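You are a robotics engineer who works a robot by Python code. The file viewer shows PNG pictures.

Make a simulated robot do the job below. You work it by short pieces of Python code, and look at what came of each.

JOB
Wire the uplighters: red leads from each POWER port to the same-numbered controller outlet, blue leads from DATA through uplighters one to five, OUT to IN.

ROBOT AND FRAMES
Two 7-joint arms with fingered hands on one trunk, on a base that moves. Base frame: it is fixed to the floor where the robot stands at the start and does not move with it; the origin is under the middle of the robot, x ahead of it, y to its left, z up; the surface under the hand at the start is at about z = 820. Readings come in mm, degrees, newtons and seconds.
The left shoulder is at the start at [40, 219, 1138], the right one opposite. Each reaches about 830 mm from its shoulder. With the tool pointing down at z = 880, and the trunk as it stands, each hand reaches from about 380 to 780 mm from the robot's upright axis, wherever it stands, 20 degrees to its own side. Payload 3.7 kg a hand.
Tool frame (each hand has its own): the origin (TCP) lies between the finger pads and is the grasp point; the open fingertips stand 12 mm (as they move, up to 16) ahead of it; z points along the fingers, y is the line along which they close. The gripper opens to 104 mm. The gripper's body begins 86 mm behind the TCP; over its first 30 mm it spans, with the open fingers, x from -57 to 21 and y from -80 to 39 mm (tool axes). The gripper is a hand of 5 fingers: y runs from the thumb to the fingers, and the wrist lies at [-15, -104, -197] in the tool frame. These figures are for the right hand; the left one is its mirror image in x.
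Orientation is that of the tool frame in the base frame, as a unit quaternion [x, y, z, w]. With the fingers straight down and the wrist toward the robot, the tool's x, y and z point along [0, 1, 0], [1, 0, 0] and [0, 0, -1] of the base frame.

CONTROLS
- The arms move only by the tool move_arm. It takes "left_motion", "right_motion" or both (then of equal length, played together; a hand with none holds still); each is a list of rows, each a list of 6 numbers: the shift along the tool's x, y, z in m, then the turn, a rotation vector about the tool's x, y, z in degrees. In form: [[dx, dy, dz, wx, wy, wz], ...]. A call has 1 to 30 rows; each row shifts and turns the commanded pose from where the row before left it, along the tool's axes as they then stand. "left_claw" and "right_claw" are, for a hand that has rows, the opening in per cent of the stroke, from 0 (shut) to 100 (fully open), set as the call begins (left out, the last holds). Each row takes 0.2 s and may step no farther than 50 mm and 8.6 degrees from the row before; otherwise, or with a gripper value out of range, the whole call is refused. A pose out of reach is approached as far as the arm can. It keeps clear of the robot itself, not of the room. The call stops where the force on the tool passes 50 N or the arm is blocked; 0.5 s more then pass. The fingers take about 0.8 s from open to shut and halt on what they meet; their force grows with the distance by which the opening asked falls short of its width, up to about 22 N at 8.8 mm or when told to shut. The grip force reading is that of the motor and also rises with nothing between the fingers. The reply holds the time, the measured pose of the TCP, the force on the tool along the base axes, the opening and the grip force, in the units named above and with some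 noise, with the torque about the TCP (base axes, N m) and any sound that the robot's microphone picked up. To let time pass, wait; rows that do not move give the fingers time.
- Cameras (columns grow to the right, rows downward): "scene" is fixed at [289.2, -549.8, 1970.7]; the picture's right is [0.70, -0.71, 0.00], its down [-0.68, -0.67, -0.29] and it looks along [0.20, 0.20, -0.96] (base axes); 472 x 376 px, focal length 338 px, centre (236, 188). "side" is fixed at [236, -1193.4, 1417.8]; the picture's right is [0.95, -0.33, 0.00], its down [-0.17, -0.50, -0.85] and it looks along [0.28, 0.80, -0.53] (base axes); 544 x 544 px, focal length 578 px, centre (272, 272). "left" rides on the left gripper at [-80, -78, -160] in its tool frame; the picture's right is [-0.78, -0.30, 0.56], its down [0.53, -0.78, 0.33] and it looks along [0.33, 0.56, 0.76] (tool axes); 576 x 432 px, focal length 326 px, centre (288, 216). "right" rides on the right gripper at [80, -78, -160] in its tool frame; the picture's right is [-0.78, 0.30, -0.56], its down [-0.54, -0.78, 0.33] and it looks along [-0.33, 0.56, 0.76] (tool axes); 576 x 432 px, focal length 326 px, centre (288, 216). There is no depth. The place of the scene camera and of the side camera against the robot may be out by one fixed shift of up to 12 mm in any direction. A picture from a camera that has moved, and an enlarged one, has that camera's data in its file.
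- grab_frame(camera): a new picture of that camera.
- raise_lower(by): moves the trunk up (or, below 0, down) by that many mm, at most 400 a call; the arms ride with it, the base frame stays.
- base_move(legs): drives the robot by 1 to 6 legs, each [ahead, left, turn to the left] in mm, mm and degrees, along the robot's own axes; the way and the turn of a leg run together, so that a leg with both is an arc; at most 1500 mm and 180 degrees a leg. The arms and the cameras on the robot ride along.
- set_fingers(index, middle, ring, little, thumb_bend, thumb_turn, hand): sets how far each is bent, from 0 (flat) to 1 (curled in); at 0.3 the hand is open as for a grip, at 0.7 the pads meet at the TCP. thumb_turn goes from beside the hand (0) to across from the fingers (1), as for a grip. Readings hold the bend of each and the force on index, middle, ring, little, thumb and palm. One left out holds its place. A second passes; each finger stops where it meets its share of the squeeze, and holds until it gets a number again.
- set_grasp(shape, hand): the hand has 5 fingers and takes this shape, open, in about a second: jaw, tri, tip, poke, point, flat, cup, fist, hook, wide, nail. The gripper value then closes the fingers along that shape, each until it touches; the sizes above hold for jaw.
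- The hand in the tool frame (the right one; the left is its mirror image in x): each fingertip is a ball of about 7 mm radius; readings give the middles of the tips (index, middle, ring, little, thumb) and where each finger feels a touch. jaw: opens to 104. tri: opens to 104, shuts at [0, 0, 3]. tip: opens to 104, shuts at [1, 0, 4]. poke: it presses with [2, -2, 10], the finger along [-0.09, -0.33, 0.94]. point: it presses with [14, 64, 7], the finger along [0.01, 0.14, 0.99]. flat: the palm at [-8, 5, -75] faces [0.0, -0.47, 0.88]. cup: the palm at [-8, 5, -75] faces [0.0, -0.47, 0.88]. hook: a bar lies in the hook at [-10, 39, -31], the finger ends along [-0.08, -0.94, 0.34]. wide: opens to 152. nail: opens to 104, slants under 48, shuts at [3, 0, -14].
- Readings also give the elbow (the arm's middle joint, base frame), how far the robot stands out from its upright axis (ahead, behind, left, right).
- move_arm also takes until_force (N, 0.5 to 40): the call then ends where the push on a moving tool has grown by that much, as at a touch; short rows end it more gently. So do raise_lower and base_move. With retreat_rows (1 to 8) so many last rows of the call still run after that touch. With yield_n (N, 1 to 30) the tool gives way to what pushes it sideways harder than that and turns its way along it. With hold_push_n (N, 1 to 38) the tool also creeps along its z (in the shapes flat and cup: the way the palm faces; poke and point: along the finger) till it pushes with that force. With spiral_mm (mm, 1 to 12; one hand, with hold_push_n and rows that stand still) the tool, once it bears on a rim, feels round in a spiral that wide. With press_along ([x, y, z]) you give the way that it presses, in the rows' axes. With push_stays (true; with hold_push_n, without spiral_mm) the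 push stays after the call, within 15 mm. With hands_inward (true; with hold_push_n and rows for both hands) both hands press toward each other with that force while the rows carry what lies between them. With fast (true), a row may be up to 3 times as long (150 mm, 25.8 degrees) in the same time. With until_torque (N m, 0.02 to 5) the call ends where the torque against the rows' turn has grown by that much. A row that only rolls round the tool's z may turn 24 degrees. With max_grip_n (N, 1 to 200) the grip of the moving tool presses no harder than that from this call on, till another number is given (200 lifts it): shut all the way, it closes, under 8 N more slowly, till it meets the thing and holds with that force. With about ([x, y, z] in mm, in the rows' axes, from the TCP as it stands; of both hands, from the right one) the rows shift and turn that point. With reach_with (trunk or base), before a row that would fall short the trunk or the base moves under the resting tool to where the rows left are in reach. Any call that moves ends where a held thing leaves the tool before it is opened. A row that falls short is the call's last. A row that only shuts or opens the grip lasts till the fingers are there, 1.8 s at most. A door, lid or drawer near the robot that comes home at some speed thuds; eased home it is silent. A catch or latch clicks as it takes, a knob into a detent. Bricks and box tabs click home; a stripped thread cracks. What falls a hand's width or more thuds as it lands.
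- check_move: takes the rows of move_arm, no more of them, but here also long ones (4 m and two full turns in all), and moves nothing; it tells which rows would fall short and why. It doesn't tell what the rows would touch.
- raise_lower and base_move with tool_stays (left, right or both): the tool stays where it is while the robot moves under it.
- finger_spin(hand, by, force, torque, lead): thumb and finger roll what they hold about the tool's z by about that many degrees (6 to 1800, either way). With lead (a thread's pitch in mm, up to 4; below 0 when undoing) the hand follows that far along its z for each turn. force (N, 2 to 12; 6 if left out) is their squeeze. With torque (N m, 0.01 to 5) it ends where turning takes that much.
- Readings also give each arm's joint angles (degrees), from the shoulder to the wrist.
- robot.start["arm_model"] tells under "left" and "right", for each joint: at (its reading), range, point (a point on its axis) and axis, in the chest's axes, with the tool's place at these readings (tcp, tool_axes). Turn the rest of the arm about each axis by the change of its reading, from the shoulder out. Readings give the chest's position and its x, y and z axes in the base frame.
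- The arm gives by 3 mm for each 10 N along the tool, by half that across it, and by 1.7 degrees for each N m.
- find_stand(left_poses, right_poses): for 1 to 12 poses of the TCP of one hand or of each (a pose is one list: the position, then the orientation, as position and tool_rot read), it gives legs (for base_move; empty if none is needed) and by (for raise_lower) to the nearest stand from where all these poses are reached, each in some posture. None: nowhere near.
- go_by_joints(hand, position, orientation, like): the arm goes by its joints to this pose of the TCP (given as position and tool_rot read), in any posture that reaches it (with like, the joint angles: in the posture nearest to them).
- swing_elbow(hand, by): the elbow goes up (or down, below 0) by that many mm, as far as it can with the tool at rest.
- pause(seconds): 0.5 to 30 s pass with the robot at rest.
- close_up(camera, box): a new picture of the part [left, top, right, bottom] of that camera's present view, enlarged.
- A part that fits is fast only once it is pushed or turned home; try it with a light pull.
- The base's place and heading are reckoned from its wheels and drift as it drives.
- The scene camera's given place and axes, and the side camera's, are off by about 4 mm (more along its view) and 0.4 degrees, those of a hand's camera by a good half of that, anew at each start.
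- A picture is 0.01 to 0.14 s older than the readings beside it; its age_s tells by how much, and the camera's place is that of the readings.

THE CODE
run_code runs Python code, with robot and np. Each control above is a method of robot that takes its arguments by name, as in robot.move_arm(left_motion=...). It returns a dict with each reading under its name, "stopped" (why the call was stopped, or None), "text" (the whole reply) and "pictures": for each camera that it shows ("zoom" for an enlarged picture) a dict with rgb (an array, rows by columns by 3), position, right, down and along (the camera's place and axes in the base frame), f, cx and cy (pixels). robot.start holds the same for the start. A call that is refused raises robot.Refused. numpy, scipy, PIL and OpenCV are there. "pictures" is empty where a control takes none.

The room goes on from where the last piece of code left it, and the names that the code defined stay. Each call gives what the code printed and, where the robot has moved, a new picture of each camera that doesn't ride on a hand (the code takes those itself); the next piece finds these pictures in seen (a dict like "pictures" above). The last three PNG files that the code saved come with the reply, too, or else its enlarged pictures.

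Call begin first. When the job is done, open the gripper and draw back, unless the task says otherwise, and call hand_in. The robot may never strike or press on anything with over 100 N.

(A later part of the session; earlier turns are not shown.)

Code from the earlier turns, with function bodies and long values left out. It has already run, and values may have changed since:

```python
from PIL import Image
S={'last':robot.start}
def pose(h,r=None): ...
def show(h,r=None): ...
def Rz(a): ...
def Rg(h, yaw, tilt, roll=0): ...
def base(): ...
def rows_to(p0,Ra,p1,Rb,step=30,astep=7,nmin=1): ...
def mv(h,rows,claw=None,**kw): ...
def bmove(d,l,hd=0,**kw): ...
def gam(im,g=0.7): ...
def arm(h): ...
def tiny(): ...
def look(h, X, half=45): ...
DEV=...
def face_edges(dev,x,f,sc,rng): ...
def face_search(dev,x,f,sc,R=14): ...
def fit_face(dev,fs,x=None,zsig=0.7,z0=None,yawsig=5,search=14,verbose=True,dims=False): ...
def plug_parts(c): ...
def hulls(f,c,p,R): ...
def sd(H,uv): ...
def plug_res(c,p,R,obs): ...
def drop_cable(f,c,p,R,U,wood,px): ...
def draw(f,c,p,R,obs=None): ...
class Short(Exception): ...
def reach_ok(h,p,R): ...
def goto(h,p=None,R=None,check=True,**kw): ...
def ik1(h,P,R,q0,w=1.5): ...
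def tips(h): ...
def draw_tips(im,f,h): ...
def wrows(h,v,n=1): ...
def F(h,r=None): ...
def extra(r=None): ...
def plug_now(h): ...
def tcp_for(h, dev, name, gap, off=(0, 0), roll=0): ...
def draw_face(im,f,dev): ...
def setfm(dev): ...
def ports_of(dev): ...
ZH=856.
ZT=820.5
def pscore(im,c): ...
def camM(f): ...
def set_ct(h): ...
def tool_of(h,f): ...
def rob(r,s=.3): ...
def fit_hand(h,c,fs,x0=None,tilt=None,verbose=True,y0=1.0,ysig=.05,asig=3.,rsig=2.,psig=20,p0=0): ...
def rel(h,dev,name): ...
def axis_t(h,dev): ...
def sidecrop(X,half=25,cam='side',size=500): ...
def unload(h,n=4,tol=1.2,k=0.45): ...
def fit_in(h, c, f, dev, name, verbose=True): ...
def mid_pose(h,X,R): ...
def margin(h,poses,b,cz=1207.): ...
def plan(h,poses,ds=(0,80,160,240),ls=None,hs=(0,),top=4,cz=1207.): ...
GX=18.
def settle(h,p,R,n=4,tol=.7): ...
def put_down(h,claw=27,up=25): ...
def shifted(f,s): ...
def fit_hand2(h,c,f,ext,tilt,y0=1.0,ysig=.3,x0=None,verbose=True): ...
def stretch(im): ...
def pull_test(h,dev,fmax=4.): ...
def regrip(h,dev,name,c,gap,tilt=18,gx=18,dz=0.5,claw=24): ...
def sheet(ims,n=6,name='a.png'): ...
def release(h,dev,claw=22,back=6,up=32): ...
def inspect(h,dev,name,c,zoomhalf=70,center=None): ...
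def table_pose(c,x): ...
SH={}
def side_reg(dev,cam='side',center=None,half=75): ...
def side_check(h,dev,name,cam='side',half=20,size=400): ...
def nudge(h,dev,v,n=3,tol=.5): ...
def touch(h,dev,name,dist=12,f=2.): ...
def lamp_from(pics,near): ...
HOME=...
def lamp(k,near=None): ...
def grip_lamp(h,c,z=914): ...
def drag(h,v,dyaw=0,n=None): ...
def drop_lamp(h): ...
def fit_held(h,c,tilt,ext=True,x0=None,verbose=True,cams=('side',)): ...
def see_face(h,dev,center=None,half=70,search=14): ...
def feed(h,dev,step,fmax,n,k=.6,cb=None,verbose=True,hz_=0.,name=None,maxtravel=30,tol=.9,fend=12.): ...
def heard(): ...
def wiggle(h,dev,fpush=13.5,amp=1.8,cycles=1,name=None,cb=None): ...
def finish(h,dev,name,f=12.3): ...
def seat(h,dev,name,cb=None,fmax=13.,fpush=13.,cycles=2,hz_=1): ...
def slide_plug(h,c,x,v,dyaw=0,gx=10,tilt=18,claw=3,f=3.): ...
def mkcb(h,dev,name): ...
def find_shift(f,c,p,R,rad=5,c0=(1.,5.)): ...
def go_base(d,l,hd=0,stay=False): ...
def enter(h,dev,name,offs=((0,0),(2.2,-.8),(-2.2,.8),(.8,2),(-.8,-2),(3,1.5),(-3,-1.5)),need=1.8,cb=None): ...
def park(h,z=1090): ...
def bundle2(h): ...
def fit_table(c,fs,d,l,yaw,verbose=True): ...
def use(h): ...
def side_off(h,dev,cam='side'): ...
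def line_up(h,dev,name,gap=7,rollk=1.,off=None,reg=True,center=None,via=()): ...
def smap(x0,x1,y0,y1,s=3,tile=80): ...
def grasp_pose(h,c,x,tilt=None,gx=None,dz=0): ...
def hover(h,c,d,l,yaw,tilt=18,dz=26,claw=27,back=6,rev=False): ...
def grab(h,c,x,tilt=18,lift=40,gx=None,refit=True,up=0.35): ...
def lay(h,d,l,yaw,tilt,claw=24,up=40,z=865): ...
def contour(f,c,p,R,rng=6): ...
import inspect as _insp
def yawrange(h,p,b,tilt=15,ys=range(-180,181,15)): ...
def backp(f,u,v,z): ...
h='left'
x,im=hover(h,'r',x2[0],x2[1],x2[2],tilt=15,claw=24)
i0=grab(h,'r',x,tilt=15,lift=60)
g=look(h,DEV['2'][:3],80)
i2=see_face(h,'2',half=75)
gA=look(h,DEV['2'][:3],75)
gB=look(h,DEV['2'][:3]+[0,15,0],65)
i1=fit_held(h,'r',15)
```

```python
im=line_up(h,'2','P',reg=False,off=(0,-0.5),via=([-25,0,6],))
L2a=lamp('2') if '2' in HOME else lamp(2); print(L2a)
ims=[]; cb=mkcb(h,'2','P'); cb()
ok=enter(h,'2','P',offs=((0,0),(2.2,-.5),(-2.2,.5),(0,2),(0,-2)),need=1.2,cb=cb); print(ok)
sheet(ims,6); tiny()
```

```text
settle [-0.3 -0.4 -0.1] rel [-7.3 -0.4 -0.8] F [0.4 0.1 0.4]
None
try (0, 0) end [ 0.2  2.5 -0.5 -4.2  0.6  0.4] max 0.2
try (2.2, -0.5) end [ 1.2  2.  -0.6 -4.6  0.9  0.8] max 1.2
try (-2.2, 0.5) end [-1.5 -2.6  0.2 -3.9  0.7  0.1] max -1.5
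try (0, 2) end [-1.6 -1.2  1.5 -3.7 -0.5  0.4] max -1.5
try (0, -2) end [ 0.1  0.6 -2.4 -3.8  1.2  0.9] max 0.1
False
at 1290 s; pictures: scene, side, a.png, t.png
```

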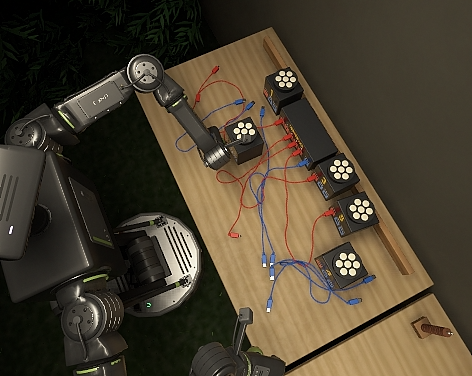

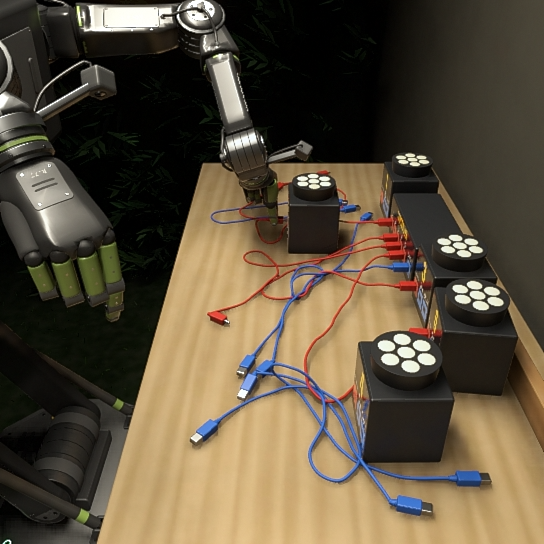

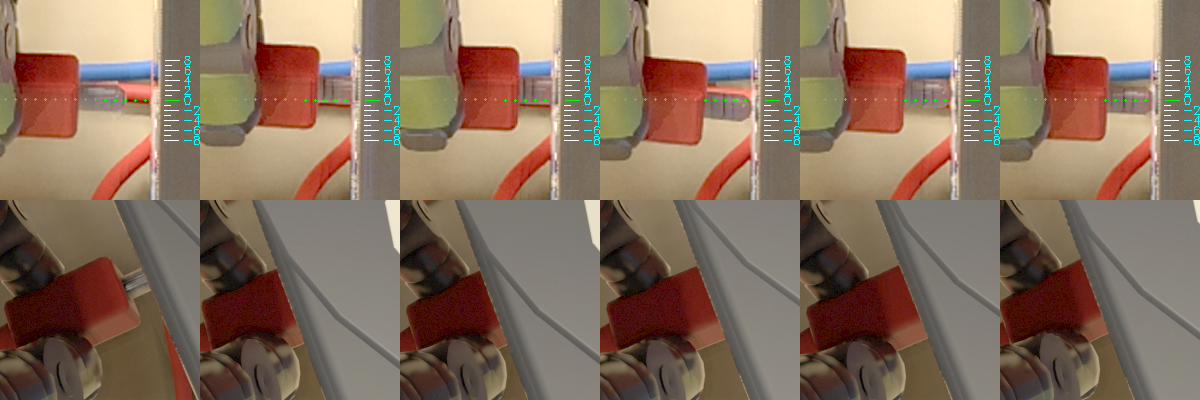

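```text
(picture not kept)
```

```python
mv(h,wrows(h,[-5,0,0],2)); r=rel(h,'2','P'); nudge(h,'2',[min(0,-5-r[0]),1.9-r[1],-0.9-r[2]]); print(rel(h,'2','P'))
ims=[]
ok=enter(h,'2','P',offs=((0,0),(0.8,-.6)),need=0.2,cb=cb); print(ok)
if ok:
    l=feed(h,'2',1.3,12.5,16,cb=cb,hz_=1,name='P',verbose=True,maxtravel=11); print(S['snap'])
sheet(ims,6); tiny()
```

```text
[-3.8  2.4 -0.4]
try (0, 0) end [ 1.3  2.9 -0.3 -4.   0.7  0.6] max 1.3
True
0 [ 3.1  2.9 -0.6] F [-4.9  0.2  0.8] 22.2 
1 [ 3.4  3.1 -0.5] F [-5.3  0.2  0.7] 21.3 
2 [ 2.8  3.  -0.9] F [-7.4 -0.2  0.9] 22.0 
3 [4.3 3.3 1.8] F [-8.8  0.3  0.1] 21.5 
4 [4.6 3.5 1.8] F [-9.9 -0.1  0.6] 21.8 
5 [5.2 3.  0.1] F [-11.6   0.4   0.7] 21.3 
6 [5.5 3.1 0.1] F [-12.5  -0.    0.9] 22.0 
False
at 1305 s; pictures: scene, side, a.png, t.png
```

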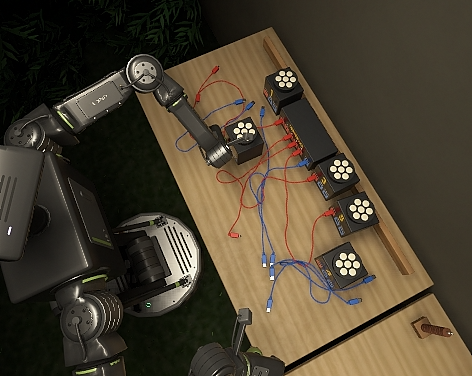

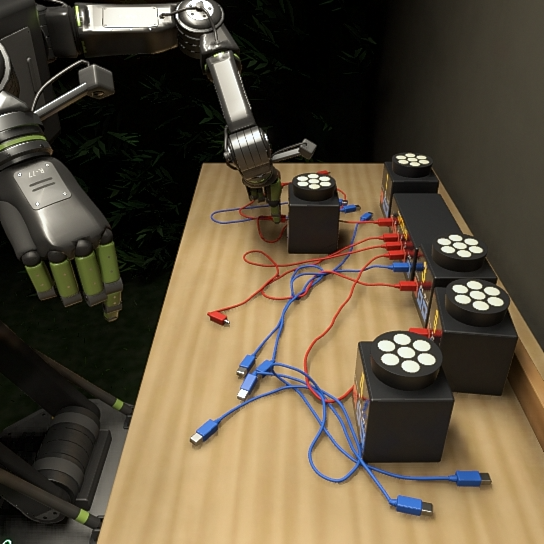

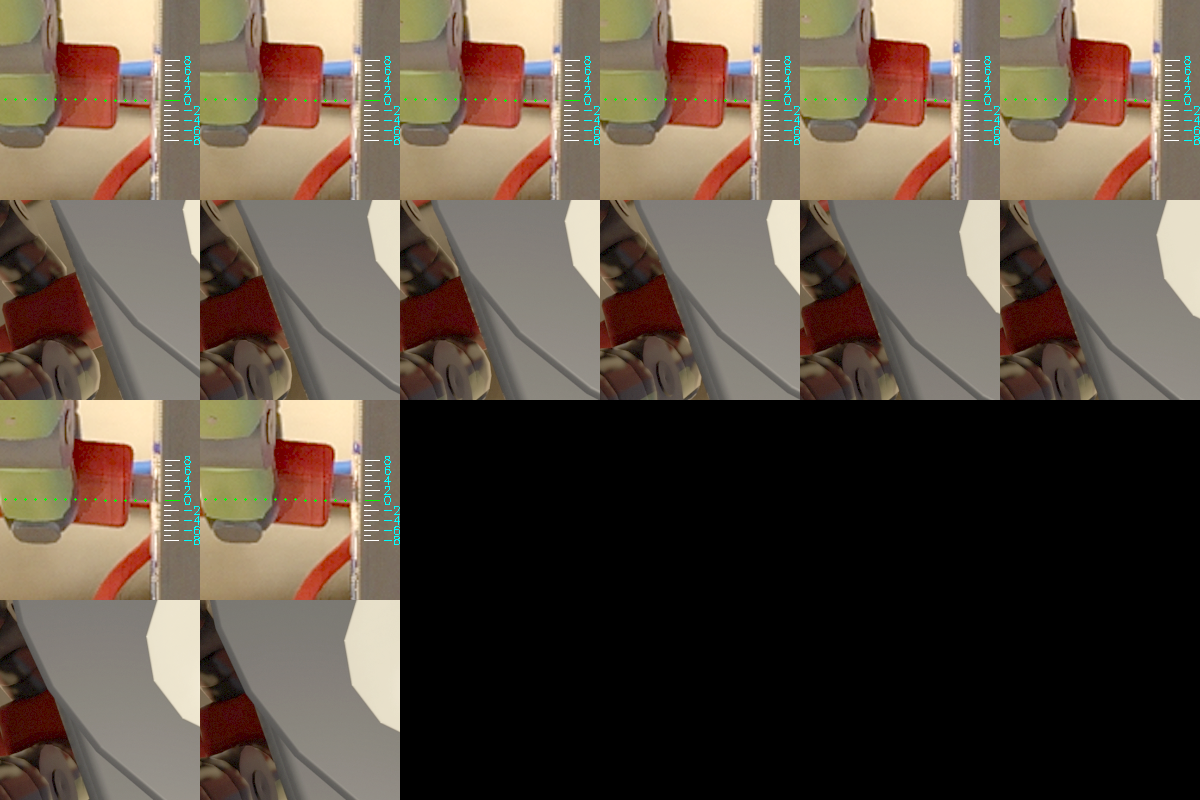

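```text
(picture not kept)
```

```python
ims=[]
ok=wiggle(h,'2',fpush=13.0,amp=1.6,cycles=1,name='P',cb=cb); print(ok)
if ok: finish(h,'2','P',f=11.5); cb()
sheet(ims,8); tiny()
```

```text
[ 0.  -1.6] [ 8.   1.6 -0.6] [-9.2 -1.1  0.5] ['heard: snap']
True
finish [  8.2   2.3  -1.3 -11.6   0.3   0.9]
at 1309 s; pictures: scene, side, a.png, t.png
```

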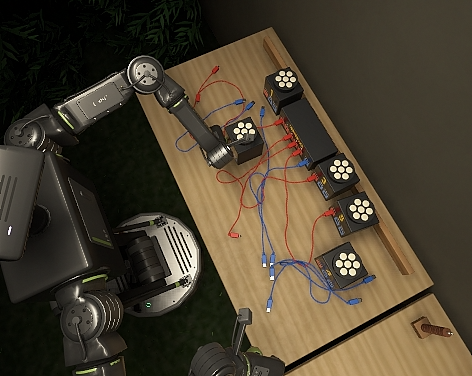

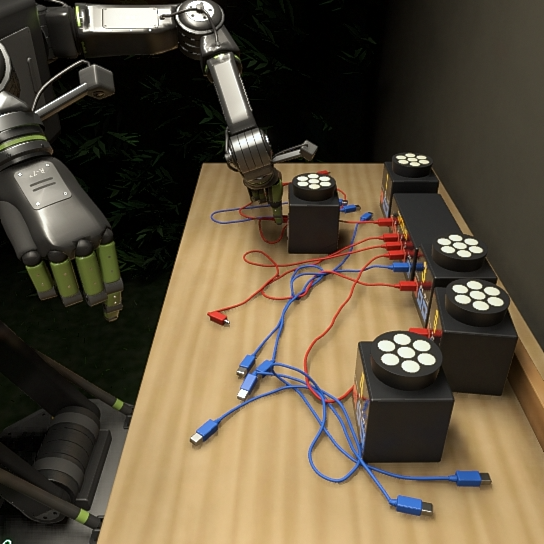

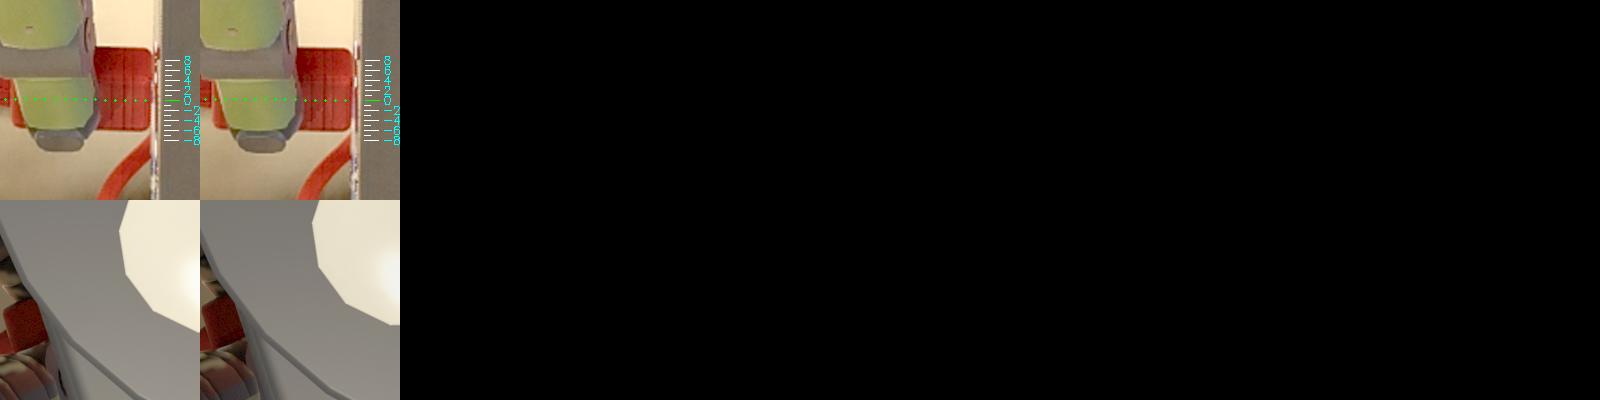

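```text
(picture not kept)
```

```python
release(h,'2',claw=22,back=10)
goto(h,[560,50,1000],step=20,until_force=5)
def clearL():
    b=base(); p=pose('left')[0]
    if p[2]<995: goto('left',[p[0],p[1],1000])
    goto('left',np.array([b[0],b[1],0])+Rz(b[2])@[400,560,1080],Rg('left',b[2]+10,10))
clearL()
Image.fromarray(gam(smap(430,1000,-120,440,s=2))).save('m.png'); tiny()
```

```text
at 1326 s; pictures: scene, side, m.png, t.png
```

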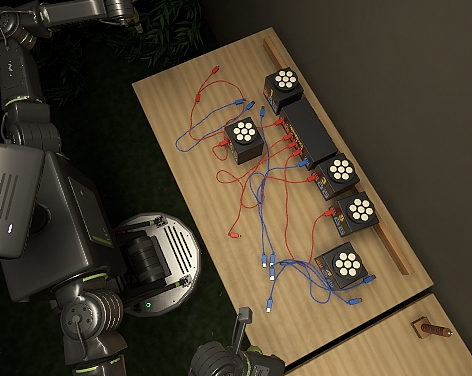

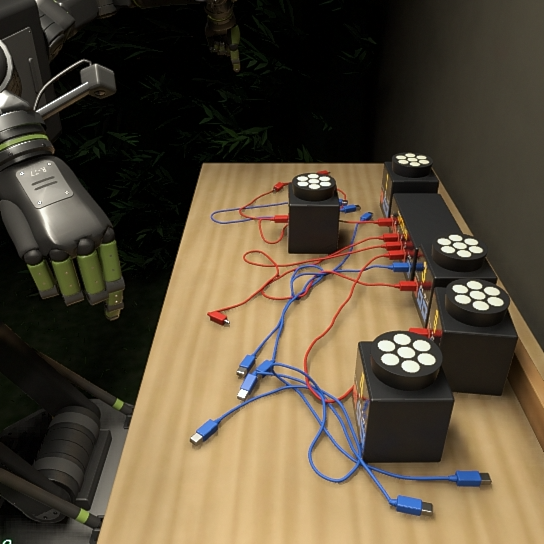

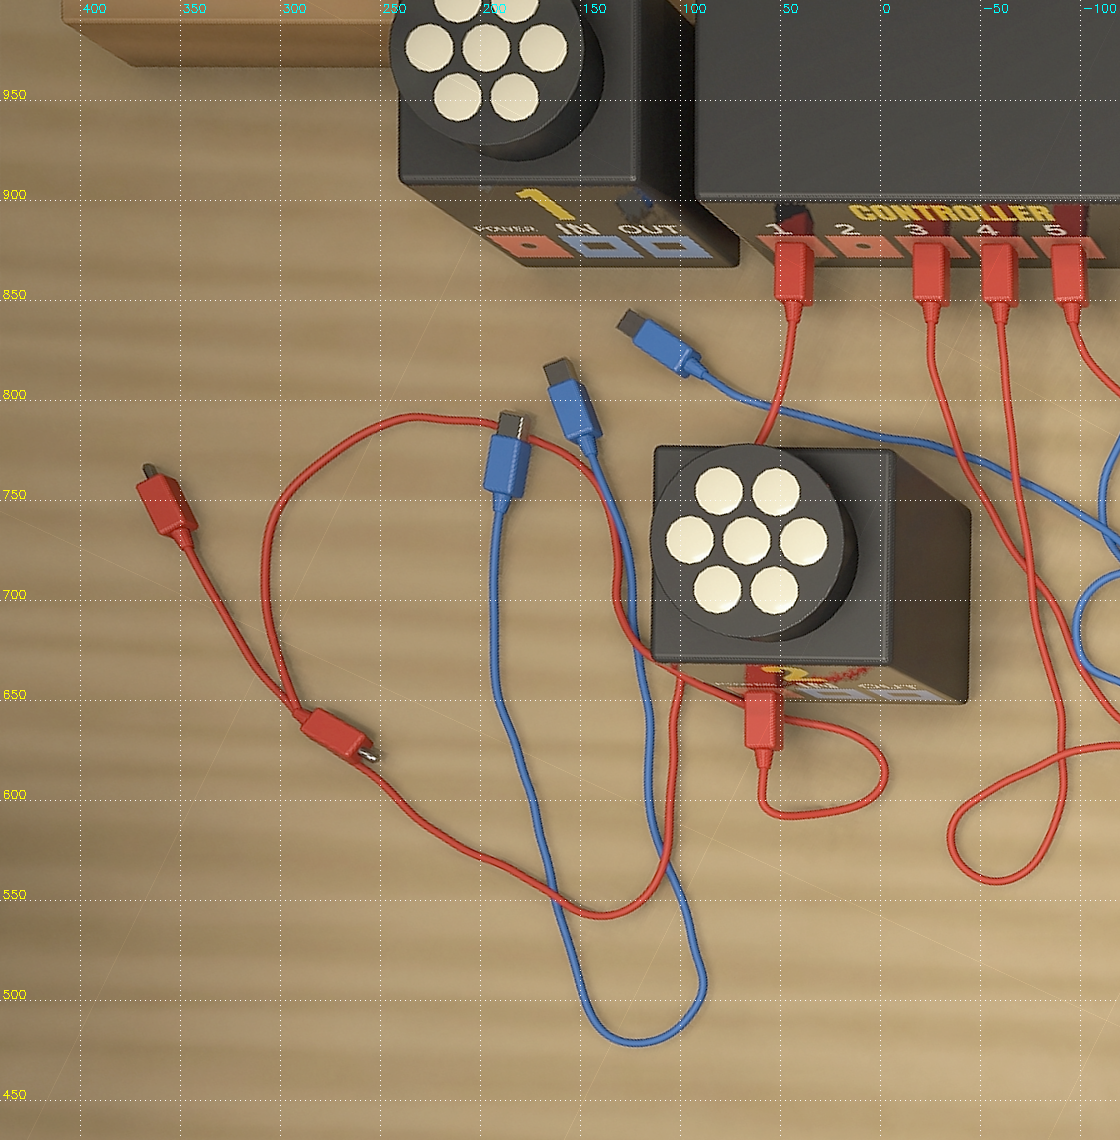

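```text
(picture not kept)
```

```python
x,im=hover(h,'b',768-3.5,187-7.5,-4,tilt=15,claw=23)
Image.fromarray(gam(im)).save('a.png'); tiny(); arm(h)
```

```text
goto short left [1.5 2.8 0.7] 0.6 []
plug b [762.3, 178.5, -10.1, 0.0] n 205 mad 0.18
left q [  87.8   25.7 -121.4   63.7 -117.1   74.2  -37.7] elbow [ 457.3  215.5 1188.6] chest [ 123.6 -125.5 1209.6]
at 1336 s; pictures: scene, side, a.png, t.png
```

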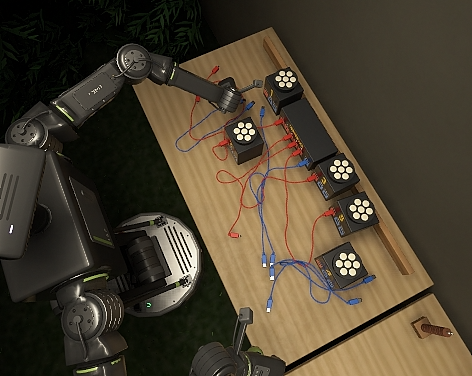

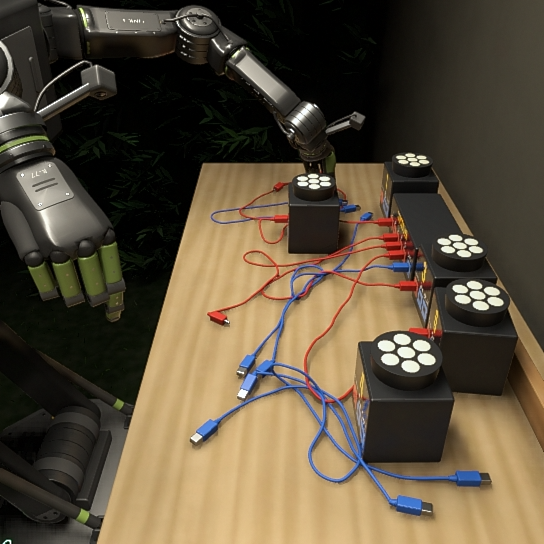

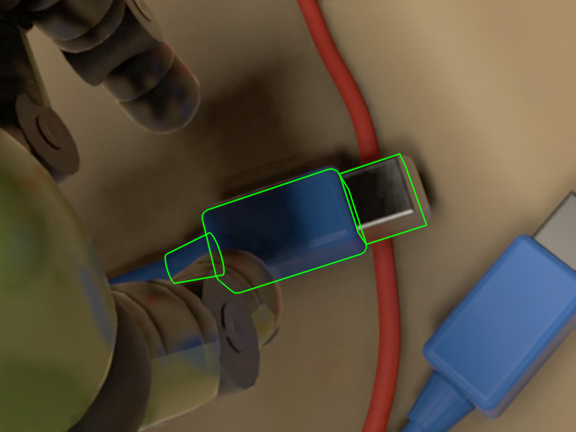

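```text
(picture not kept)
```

```python
i0=grab(h,'b',x,tilt=15,lift=60)
for p,y in [([690,200,915],-5),([600,190,925],0),([540,120,925],0),([535,40,900],0),([560,-20,868],0)]:
    r=goto(h,p,Rg(h,y,15),step=15,astep=6,until_force=4)
    if r['stopped']: break
show(h)
i1=fit_held(h,'b',15)
Image.fromarray(gam(i0)).save('a.png')
Image.fromarray(gam(i1)).save('b.png')
Image.fromarray(gam(smap(400,1000,-120,440,s=1.5,tile=108))).save('m.png')
```

```text
plug b [764.1, 180.0, -10.2, 0.0] n 183 mad 0.17
F [0.3 0.1 0.7] mid [760.2 179.3 829.9] err [-0.  -1.4]
width 9.8 9.8 grip 22.1 22.1 
left t 1366.2 p [559.  -18.8 868.6] F [ 0.6 -0.4  0.1] w 9.7 g 21.3 ff [20.3, 0.1, 0.0, 0.0, 20.2, 0.0] stop None
held [16.8, 2.1, -1.5, -1.4, 2.4, -2.0, 1.7, 5.7] n 305 mad 0.16
at 1366 s; pictures: scene, side, a.png, b.png, m.png
```

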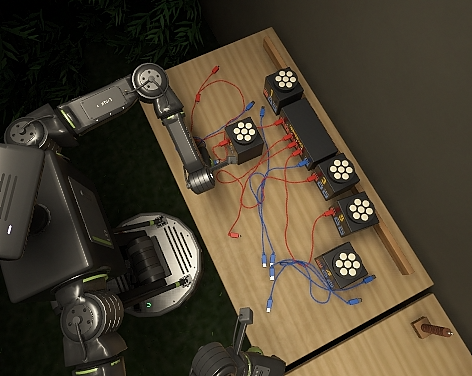

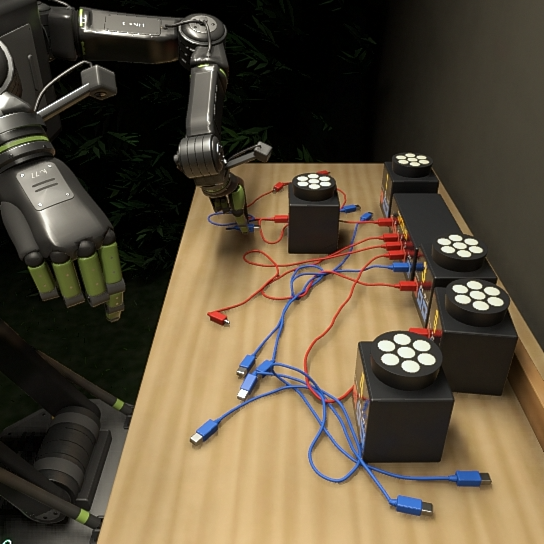

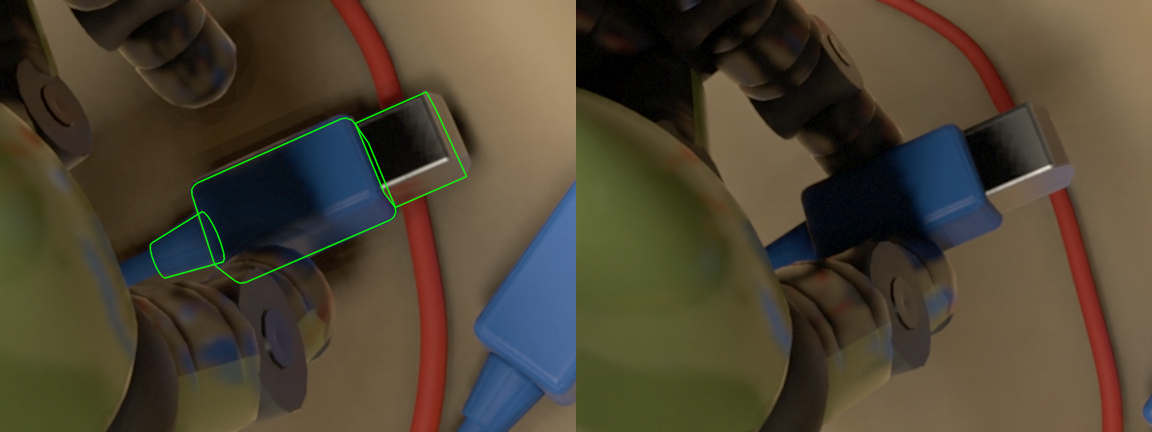

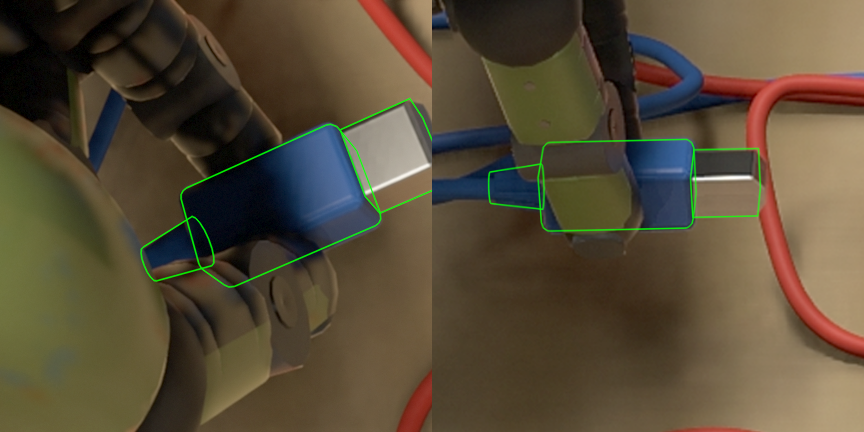

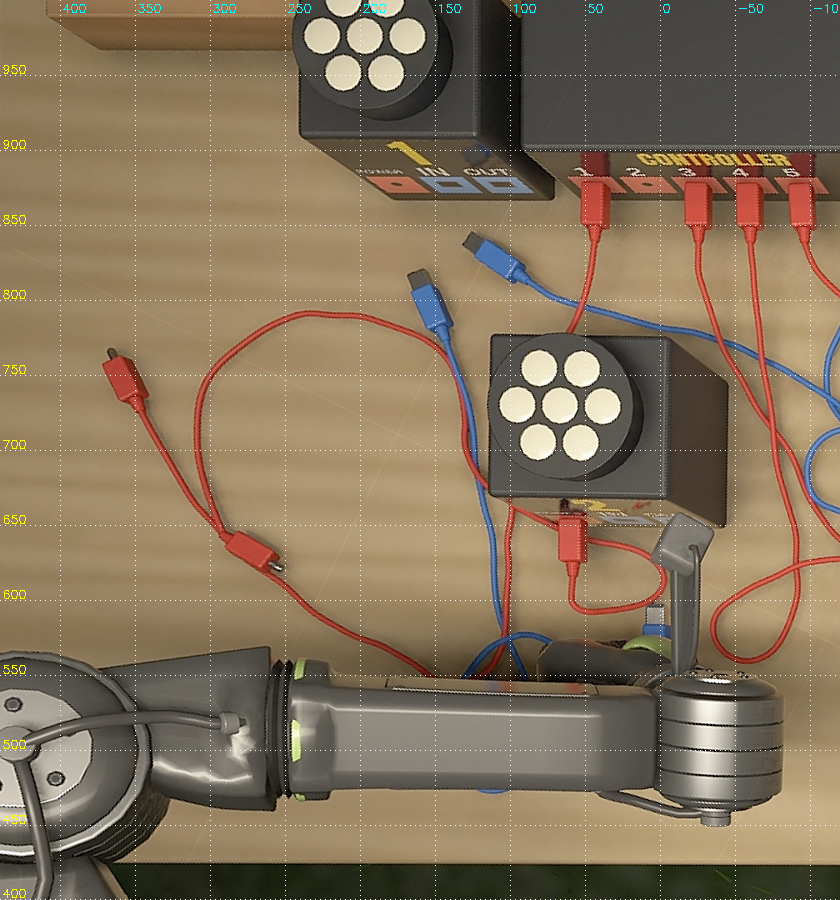

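```python
im=line_up(h,'2','IN',reg=False,off=(2.2,-1.0),via=([-25,-4,24],[-3,-2,18]))
ims=[]; cb=mkcb(h,'2','IN'); cb()
ok=enter(h,'2','IN',offs=((0,0),(1.8,0),(-1.8,0)),need=0.8,cb=cb); print(ok)
if ok:
    l=feed(h,'2',1.3,12.5,20,cb=None,hz_=1,name='IN',verbose=True,maxtravel=14,fend=11.5); print(S['snap']); cb()
sheet(ims,6); tiny()
```

```text
settle [-0.4  0.  -0.8] rel [-7.4  2.4 -1.7] F [ 0.4 -0.5 -0.2]
try (0, 0) end [ 4.5  2.5 -1.7 -5.   0.6  0.5] max 4.5
True
0 [ 6.1  1.7 -2.9] F [-5.8 -0.1  0.5] 21.9 
1 [ 6.3  1.6 -2.8] F [-7.3  0.6  0.6] 22.3 
2 [ 6.4  2.6 -0.5] F [-7.9  0.1  0.5] 22.2 
3 [ 6.9  2.6 -0.7] F [-9.3  0.2  0.6] 21.9 
4 [ 7.1  4.3 -0.6] F [-11.1  -0.2   0.3] 21.2 
5 [ 7.4  4.3 -0.8] F [-11.7  -0.4   0.3] 22.0 
6 [12.1  1.2 -0.9] F [-8.3  0.  -0.5] 21.4 ['heard: snap']
7 [12.4  1.1 -1.4] F [-10.5   0.9   0.2] 22.1 
8 [12.3  2.2 -1.4] F [-12.2   0.1   0.8] 22.0 
True
at 1392 s; pictures: scene, side, a.png, t.png
```

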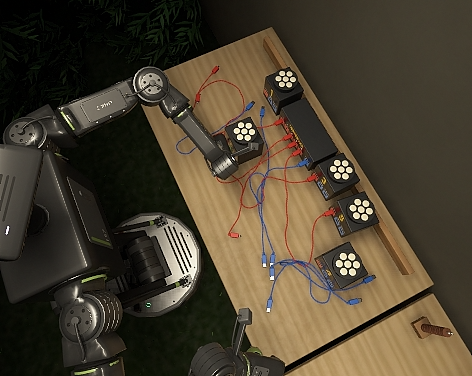

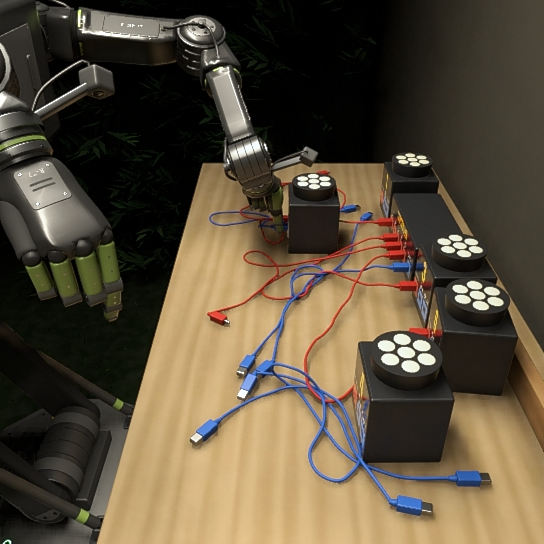

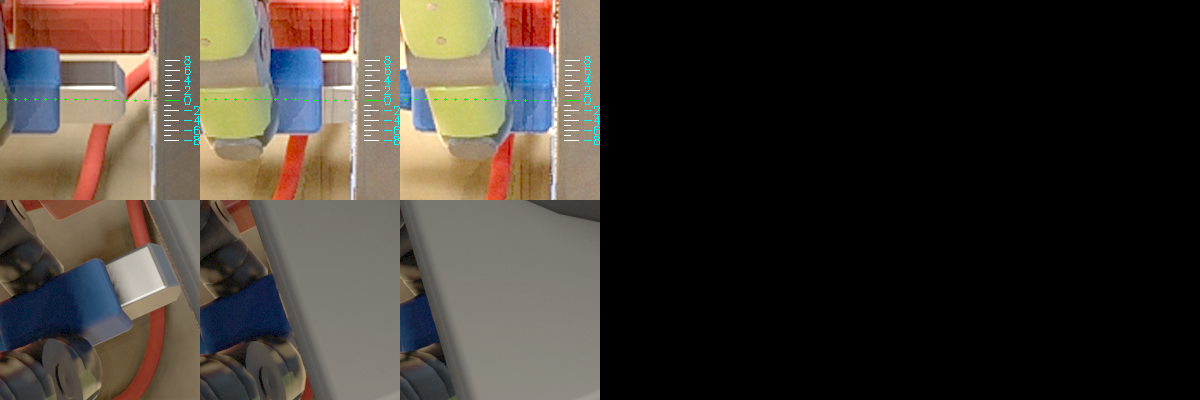

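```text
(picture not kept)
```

```python
release(h,'2',claw=17,back=10)
goto(h,[570,20,1005],step=20,until_force=5)
goto(h,[600,200,1020],Rg(h,10,15))
bmove(215,-126,0)
x,im=hover(h,'b',795-3.5,153-7.5,18,tilt=15,claw=23)
Image.fromarray(gam(im)).save('a.png'); tiny(); arm(h)
```

```text
base [ 218.6 -128.1   -0.1] None
plug b [789.9, 146.2, 22.6, 0.0] n 149 mad 0.06
left q [  91.3   20.3 -126.4   70.1 -102.1   87.8  -12.8] elbow [ 561.8  184.2 1202.1] chest [ 218.8 -130.3 1205.6]
at 1417 s; pictures: scene, side, a.png, t.png
```

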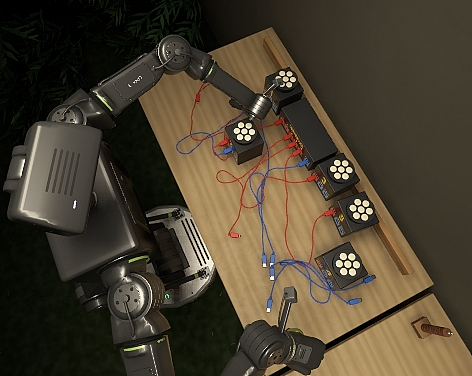

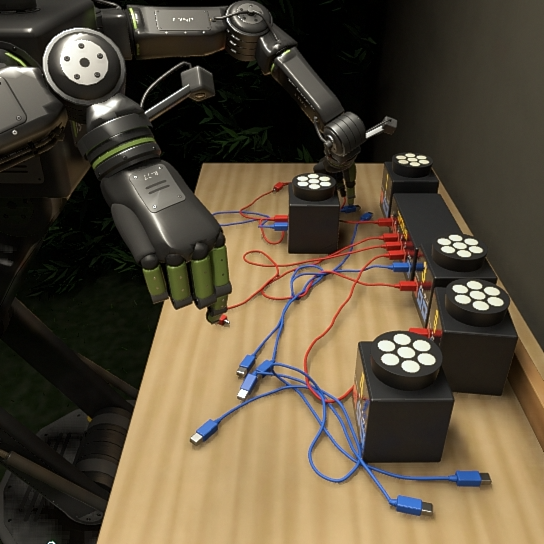

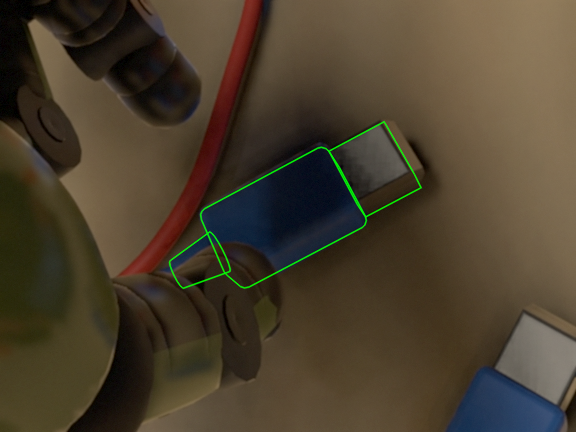

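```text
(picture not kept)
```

```python
print(margin(h,[(np.array([850,280,830.]),Rg(h,y,15)) for y in (-10,0,10,20)],base()))
i0=grab(h,'b',x,tilt=15,lift=45,gx=12)
for p,y in [([800,220,880],15),([845,280,870],5)]:
    r=goto(h,p,Rg(h,y,15),step=15,astep=6,until_force=4)
    if r['stopped']: break
lay(h,845,280,5,15,claw=24,up=60,z=860)
clearL()
Image.fromarray(gam(i0)).save('a.png')
Image.fromarray(gam(smap(400,1000,-120,440,s=2))).save('m.png'); tiny()
```

```text
[34.98986661583791, 38.36476414573818, 39.26423223211212, 27.62920981947203]
plug b [791.1, 146.1, 21.8, 0.0] n 145 mad 0.1
F [ 0.1 -0.   0.5] mid [792.8 146.2 829.7] err [-0.1 -0.6]
width 10.5 12.2 grip 10.0 9.8 
goto short left [ 4.2  3.3 -4.3] 0.7 []
at 1450 s; pictures: scene, side, a.png, m.png, t.png
```

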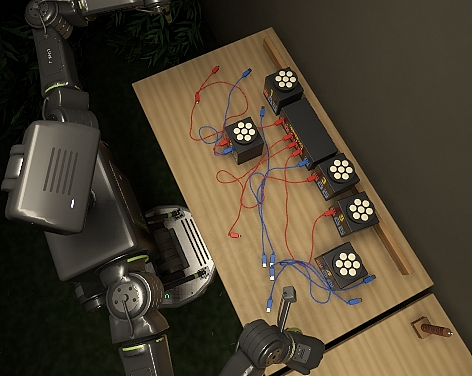

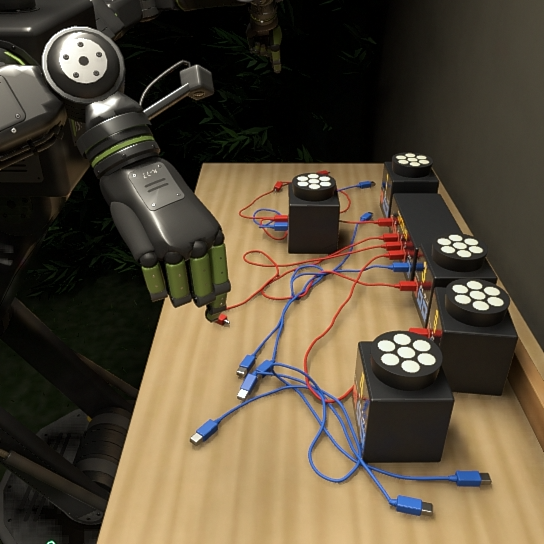

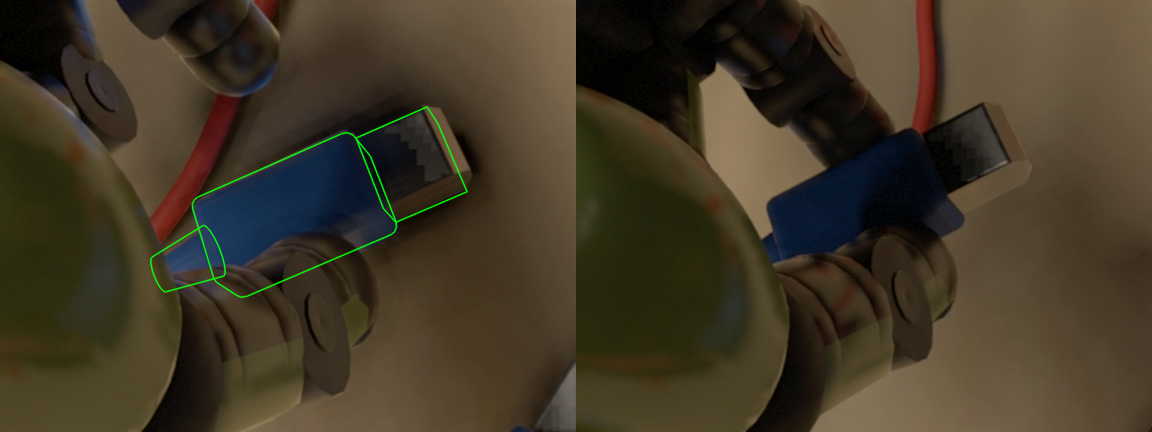

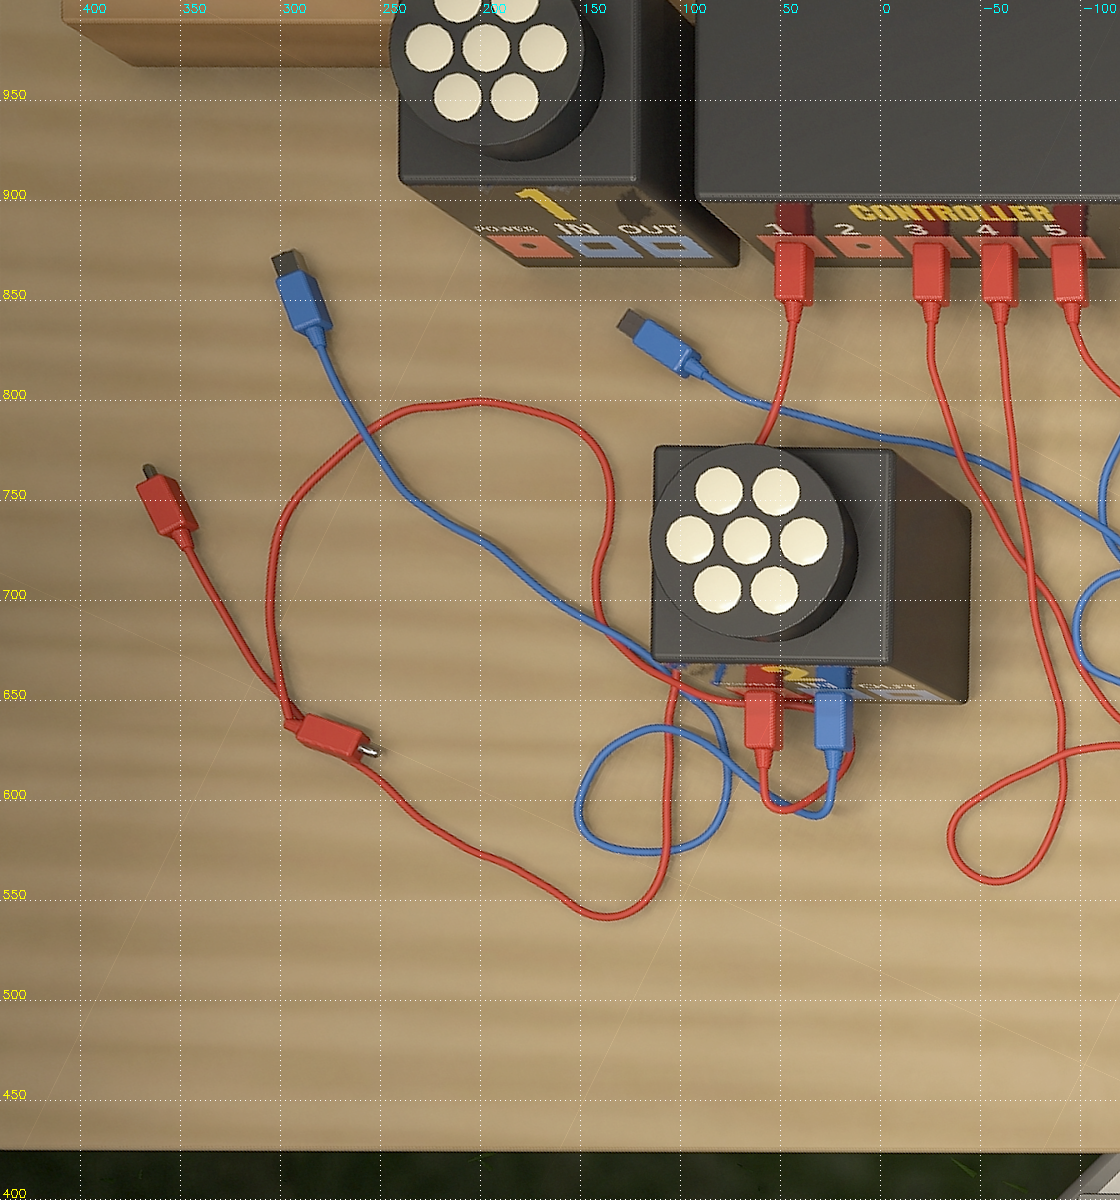

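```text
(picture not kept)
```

```python
goto(h,[780,150,1000],Rg(h,15,18),claw=20)
goto(h,[805,115,868],Rg(h,15,18),step=10,until_force=4)
f=look(h,[823,103,828],55); xb,(pp,RR)=fit_table('b',[f],823.5,102.5,55)
Image.fromarray(gam(draw(f,'b',pp,RR))).save('a.png'); tiny()
```

```text
goto short left [0.3 2.2 2.1] 0.3 []
plug b [823.8, 100.6, 54.9, 0.0] n 156 mad 0.13
at 1460 s; pictures: scene, side, a.png, t.png
```

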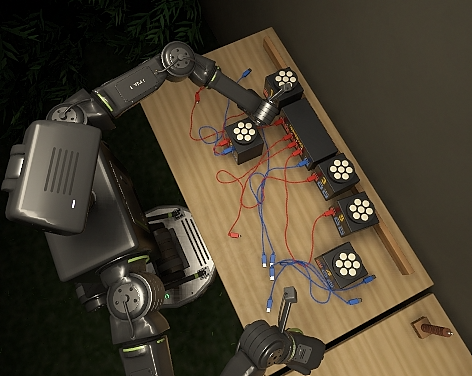

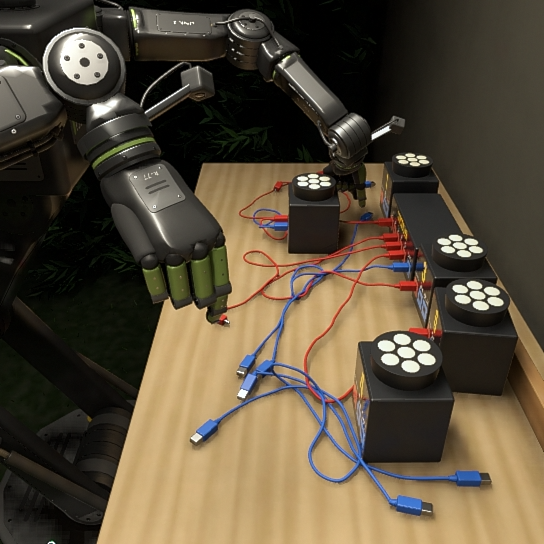

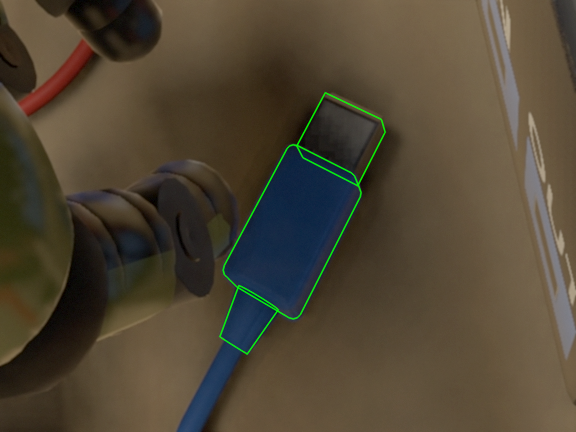

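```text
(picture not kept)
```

```python
R=Rg(h,20,11); c0=np.array([823.8,100.6,ZT+7.3+26]); p=c0-R@[0,0,3.6]
r=goto(h,p+[0,0,12],R,claw=2,step=8,until_force=4); print(settle(h,p,R,n=2,tol=1))
r=mv(h,wrows(h,[0,0,-22],22),until_force=2.); r=mv(h,wrows(h,[0,0,-1])+[[0]*6]*2); print('on top',(pose(h)[0]+pose(h)[1]@[0,0,3.6]),F(h)); show(h)
p,R=pose(h)
if p[2]<843:
    rows=rows_to(p,R,p+np.array([2,-11,0]),Rz(-40)@R,3,3)
    r=mv(h,rows,hold_push_n=3.,press_along=[0,0,1.]); show(h); print(extra())
mv(h,wrows(h,[0,0,28],4))
goto(h,[812,105,868],Rg(h,0,15),step=10,until_force=4,claw=22)
f=look(h,[825,90,828],55); xb,(pp,RR)=fit_table('b',[f],826,89,18)
Image.fromarray(gam(draw(f,'b',pp,RR))).save('a.png'); tiny()
```

```text
[0.5 0.7 0.5]
on top [824.7 100.6 841.7] [-0.1 -0.2  2.2]
left t 1466.3 p [824.  100.4 845.2] F [-0.6 -0.6  2.8] w 3.3 g 0.1 ff [0.2, 0.1, 0.1, 0.0, 2.2, 0.0] stop None
plug b [823.5, 100.6, 55.5, 0.0] n 158 mad 0.1
at 1469 s; pictures: scene, side, a.png, t.png
```

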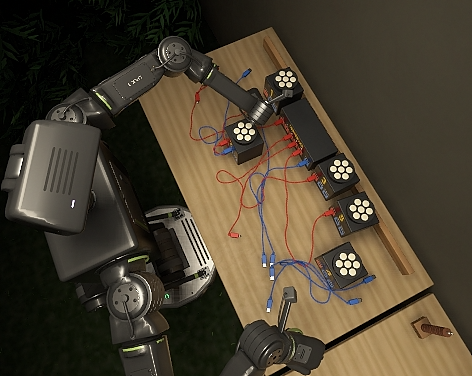

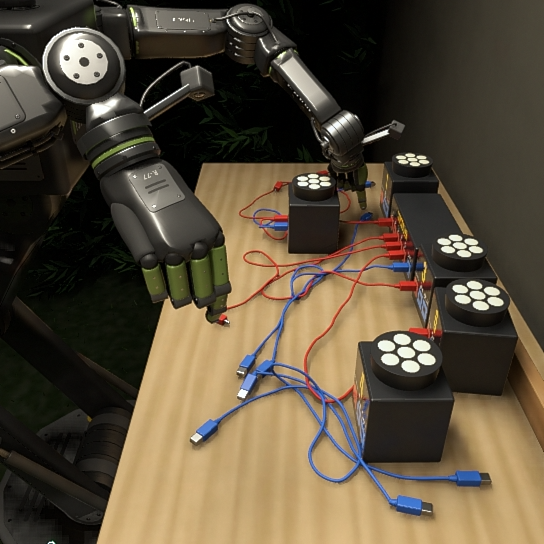

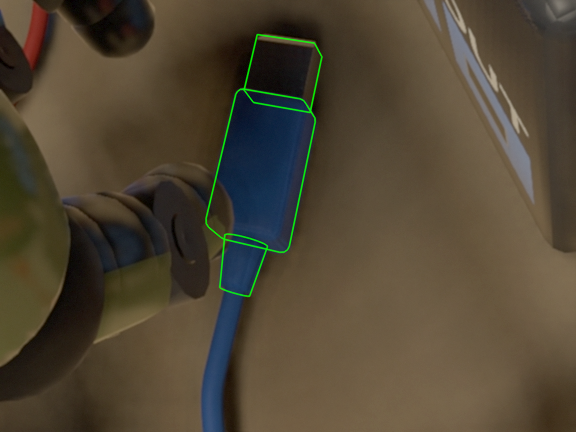

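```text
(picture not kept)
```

```python
R=Rg(h,0,15)
def midp(d,l,z): return np.array([d,l,z])-R@[0,0,3.6]
goto(h,midp(814,133,860),R,claw=2,step=8,until_force=4); settle(h,midp(814,133,840),R,n=1,tol=1)
r=mv(h,wrows(h,[0,0,-14],14),until_force=2.); print(pose(h)[0]+R@[0,0,3.6],F(h)); mv(h,wrows(h,[0,0,2.0],1))
z=(pose(h)[0]+R@[0,0,3.6])[2]
for d,l in [(822,129),(829,125),(835,118),(837,114)]:
    r=goto(h,midp(d,l,z),R,step=2,until_force=3)
    if r['stopped']: break
show(h)
mv(h,wrows(h,[-2,4,0],2)); mv(h,wrows(h,[-4,0,28],4))
goto(h,[812,105,868],Rg(h,0,15),step=10,until_force=4,claw=22)
f=look(h,[825,90,828],55); xb,(pp,RR)=fit_table('b',[f],831,94,15)
Image.fromarray(gam(draw(f,'b',pp,RR))).save('a.png'); tiny()
```

```text
[814.3 133.1 829.1] [ 0.6 -0.5  0. ]
goto short left [-1.  3.  0.] 0.4 []
left t 1480.5 p [836.2 113.5 833.8] F [0.3 0.4 1. ] w 3.4 g 0.0 ff [0.0, 0.0, 0.0, 0.0, 0.1, 0.0] stop None
plug b [837.0, 83.4, 48.3, 0.0] n 157 mad 0.11
at 1484 s; pictures: scene, side, a.png, t.png
```

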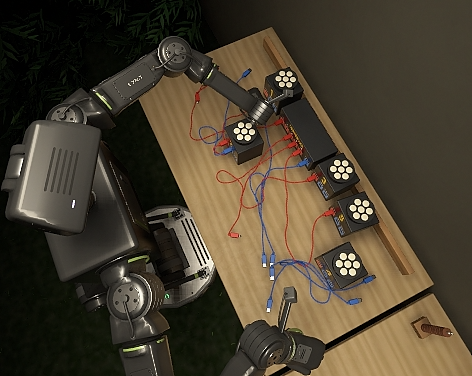

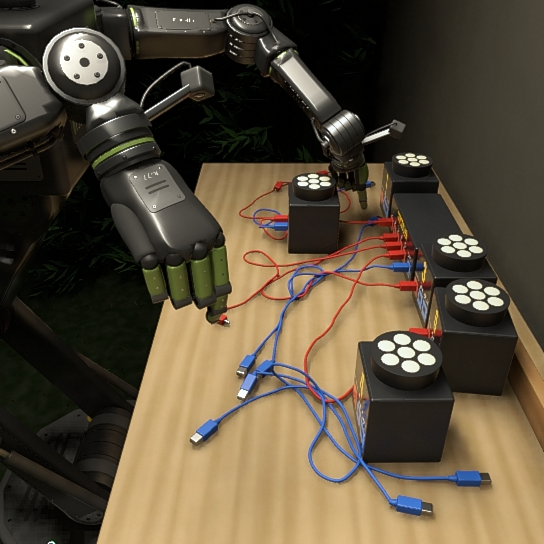

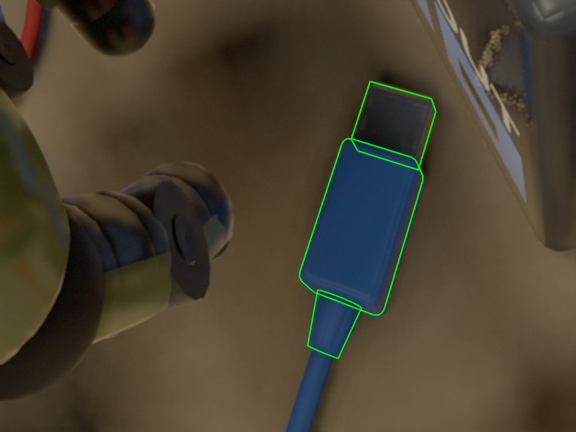

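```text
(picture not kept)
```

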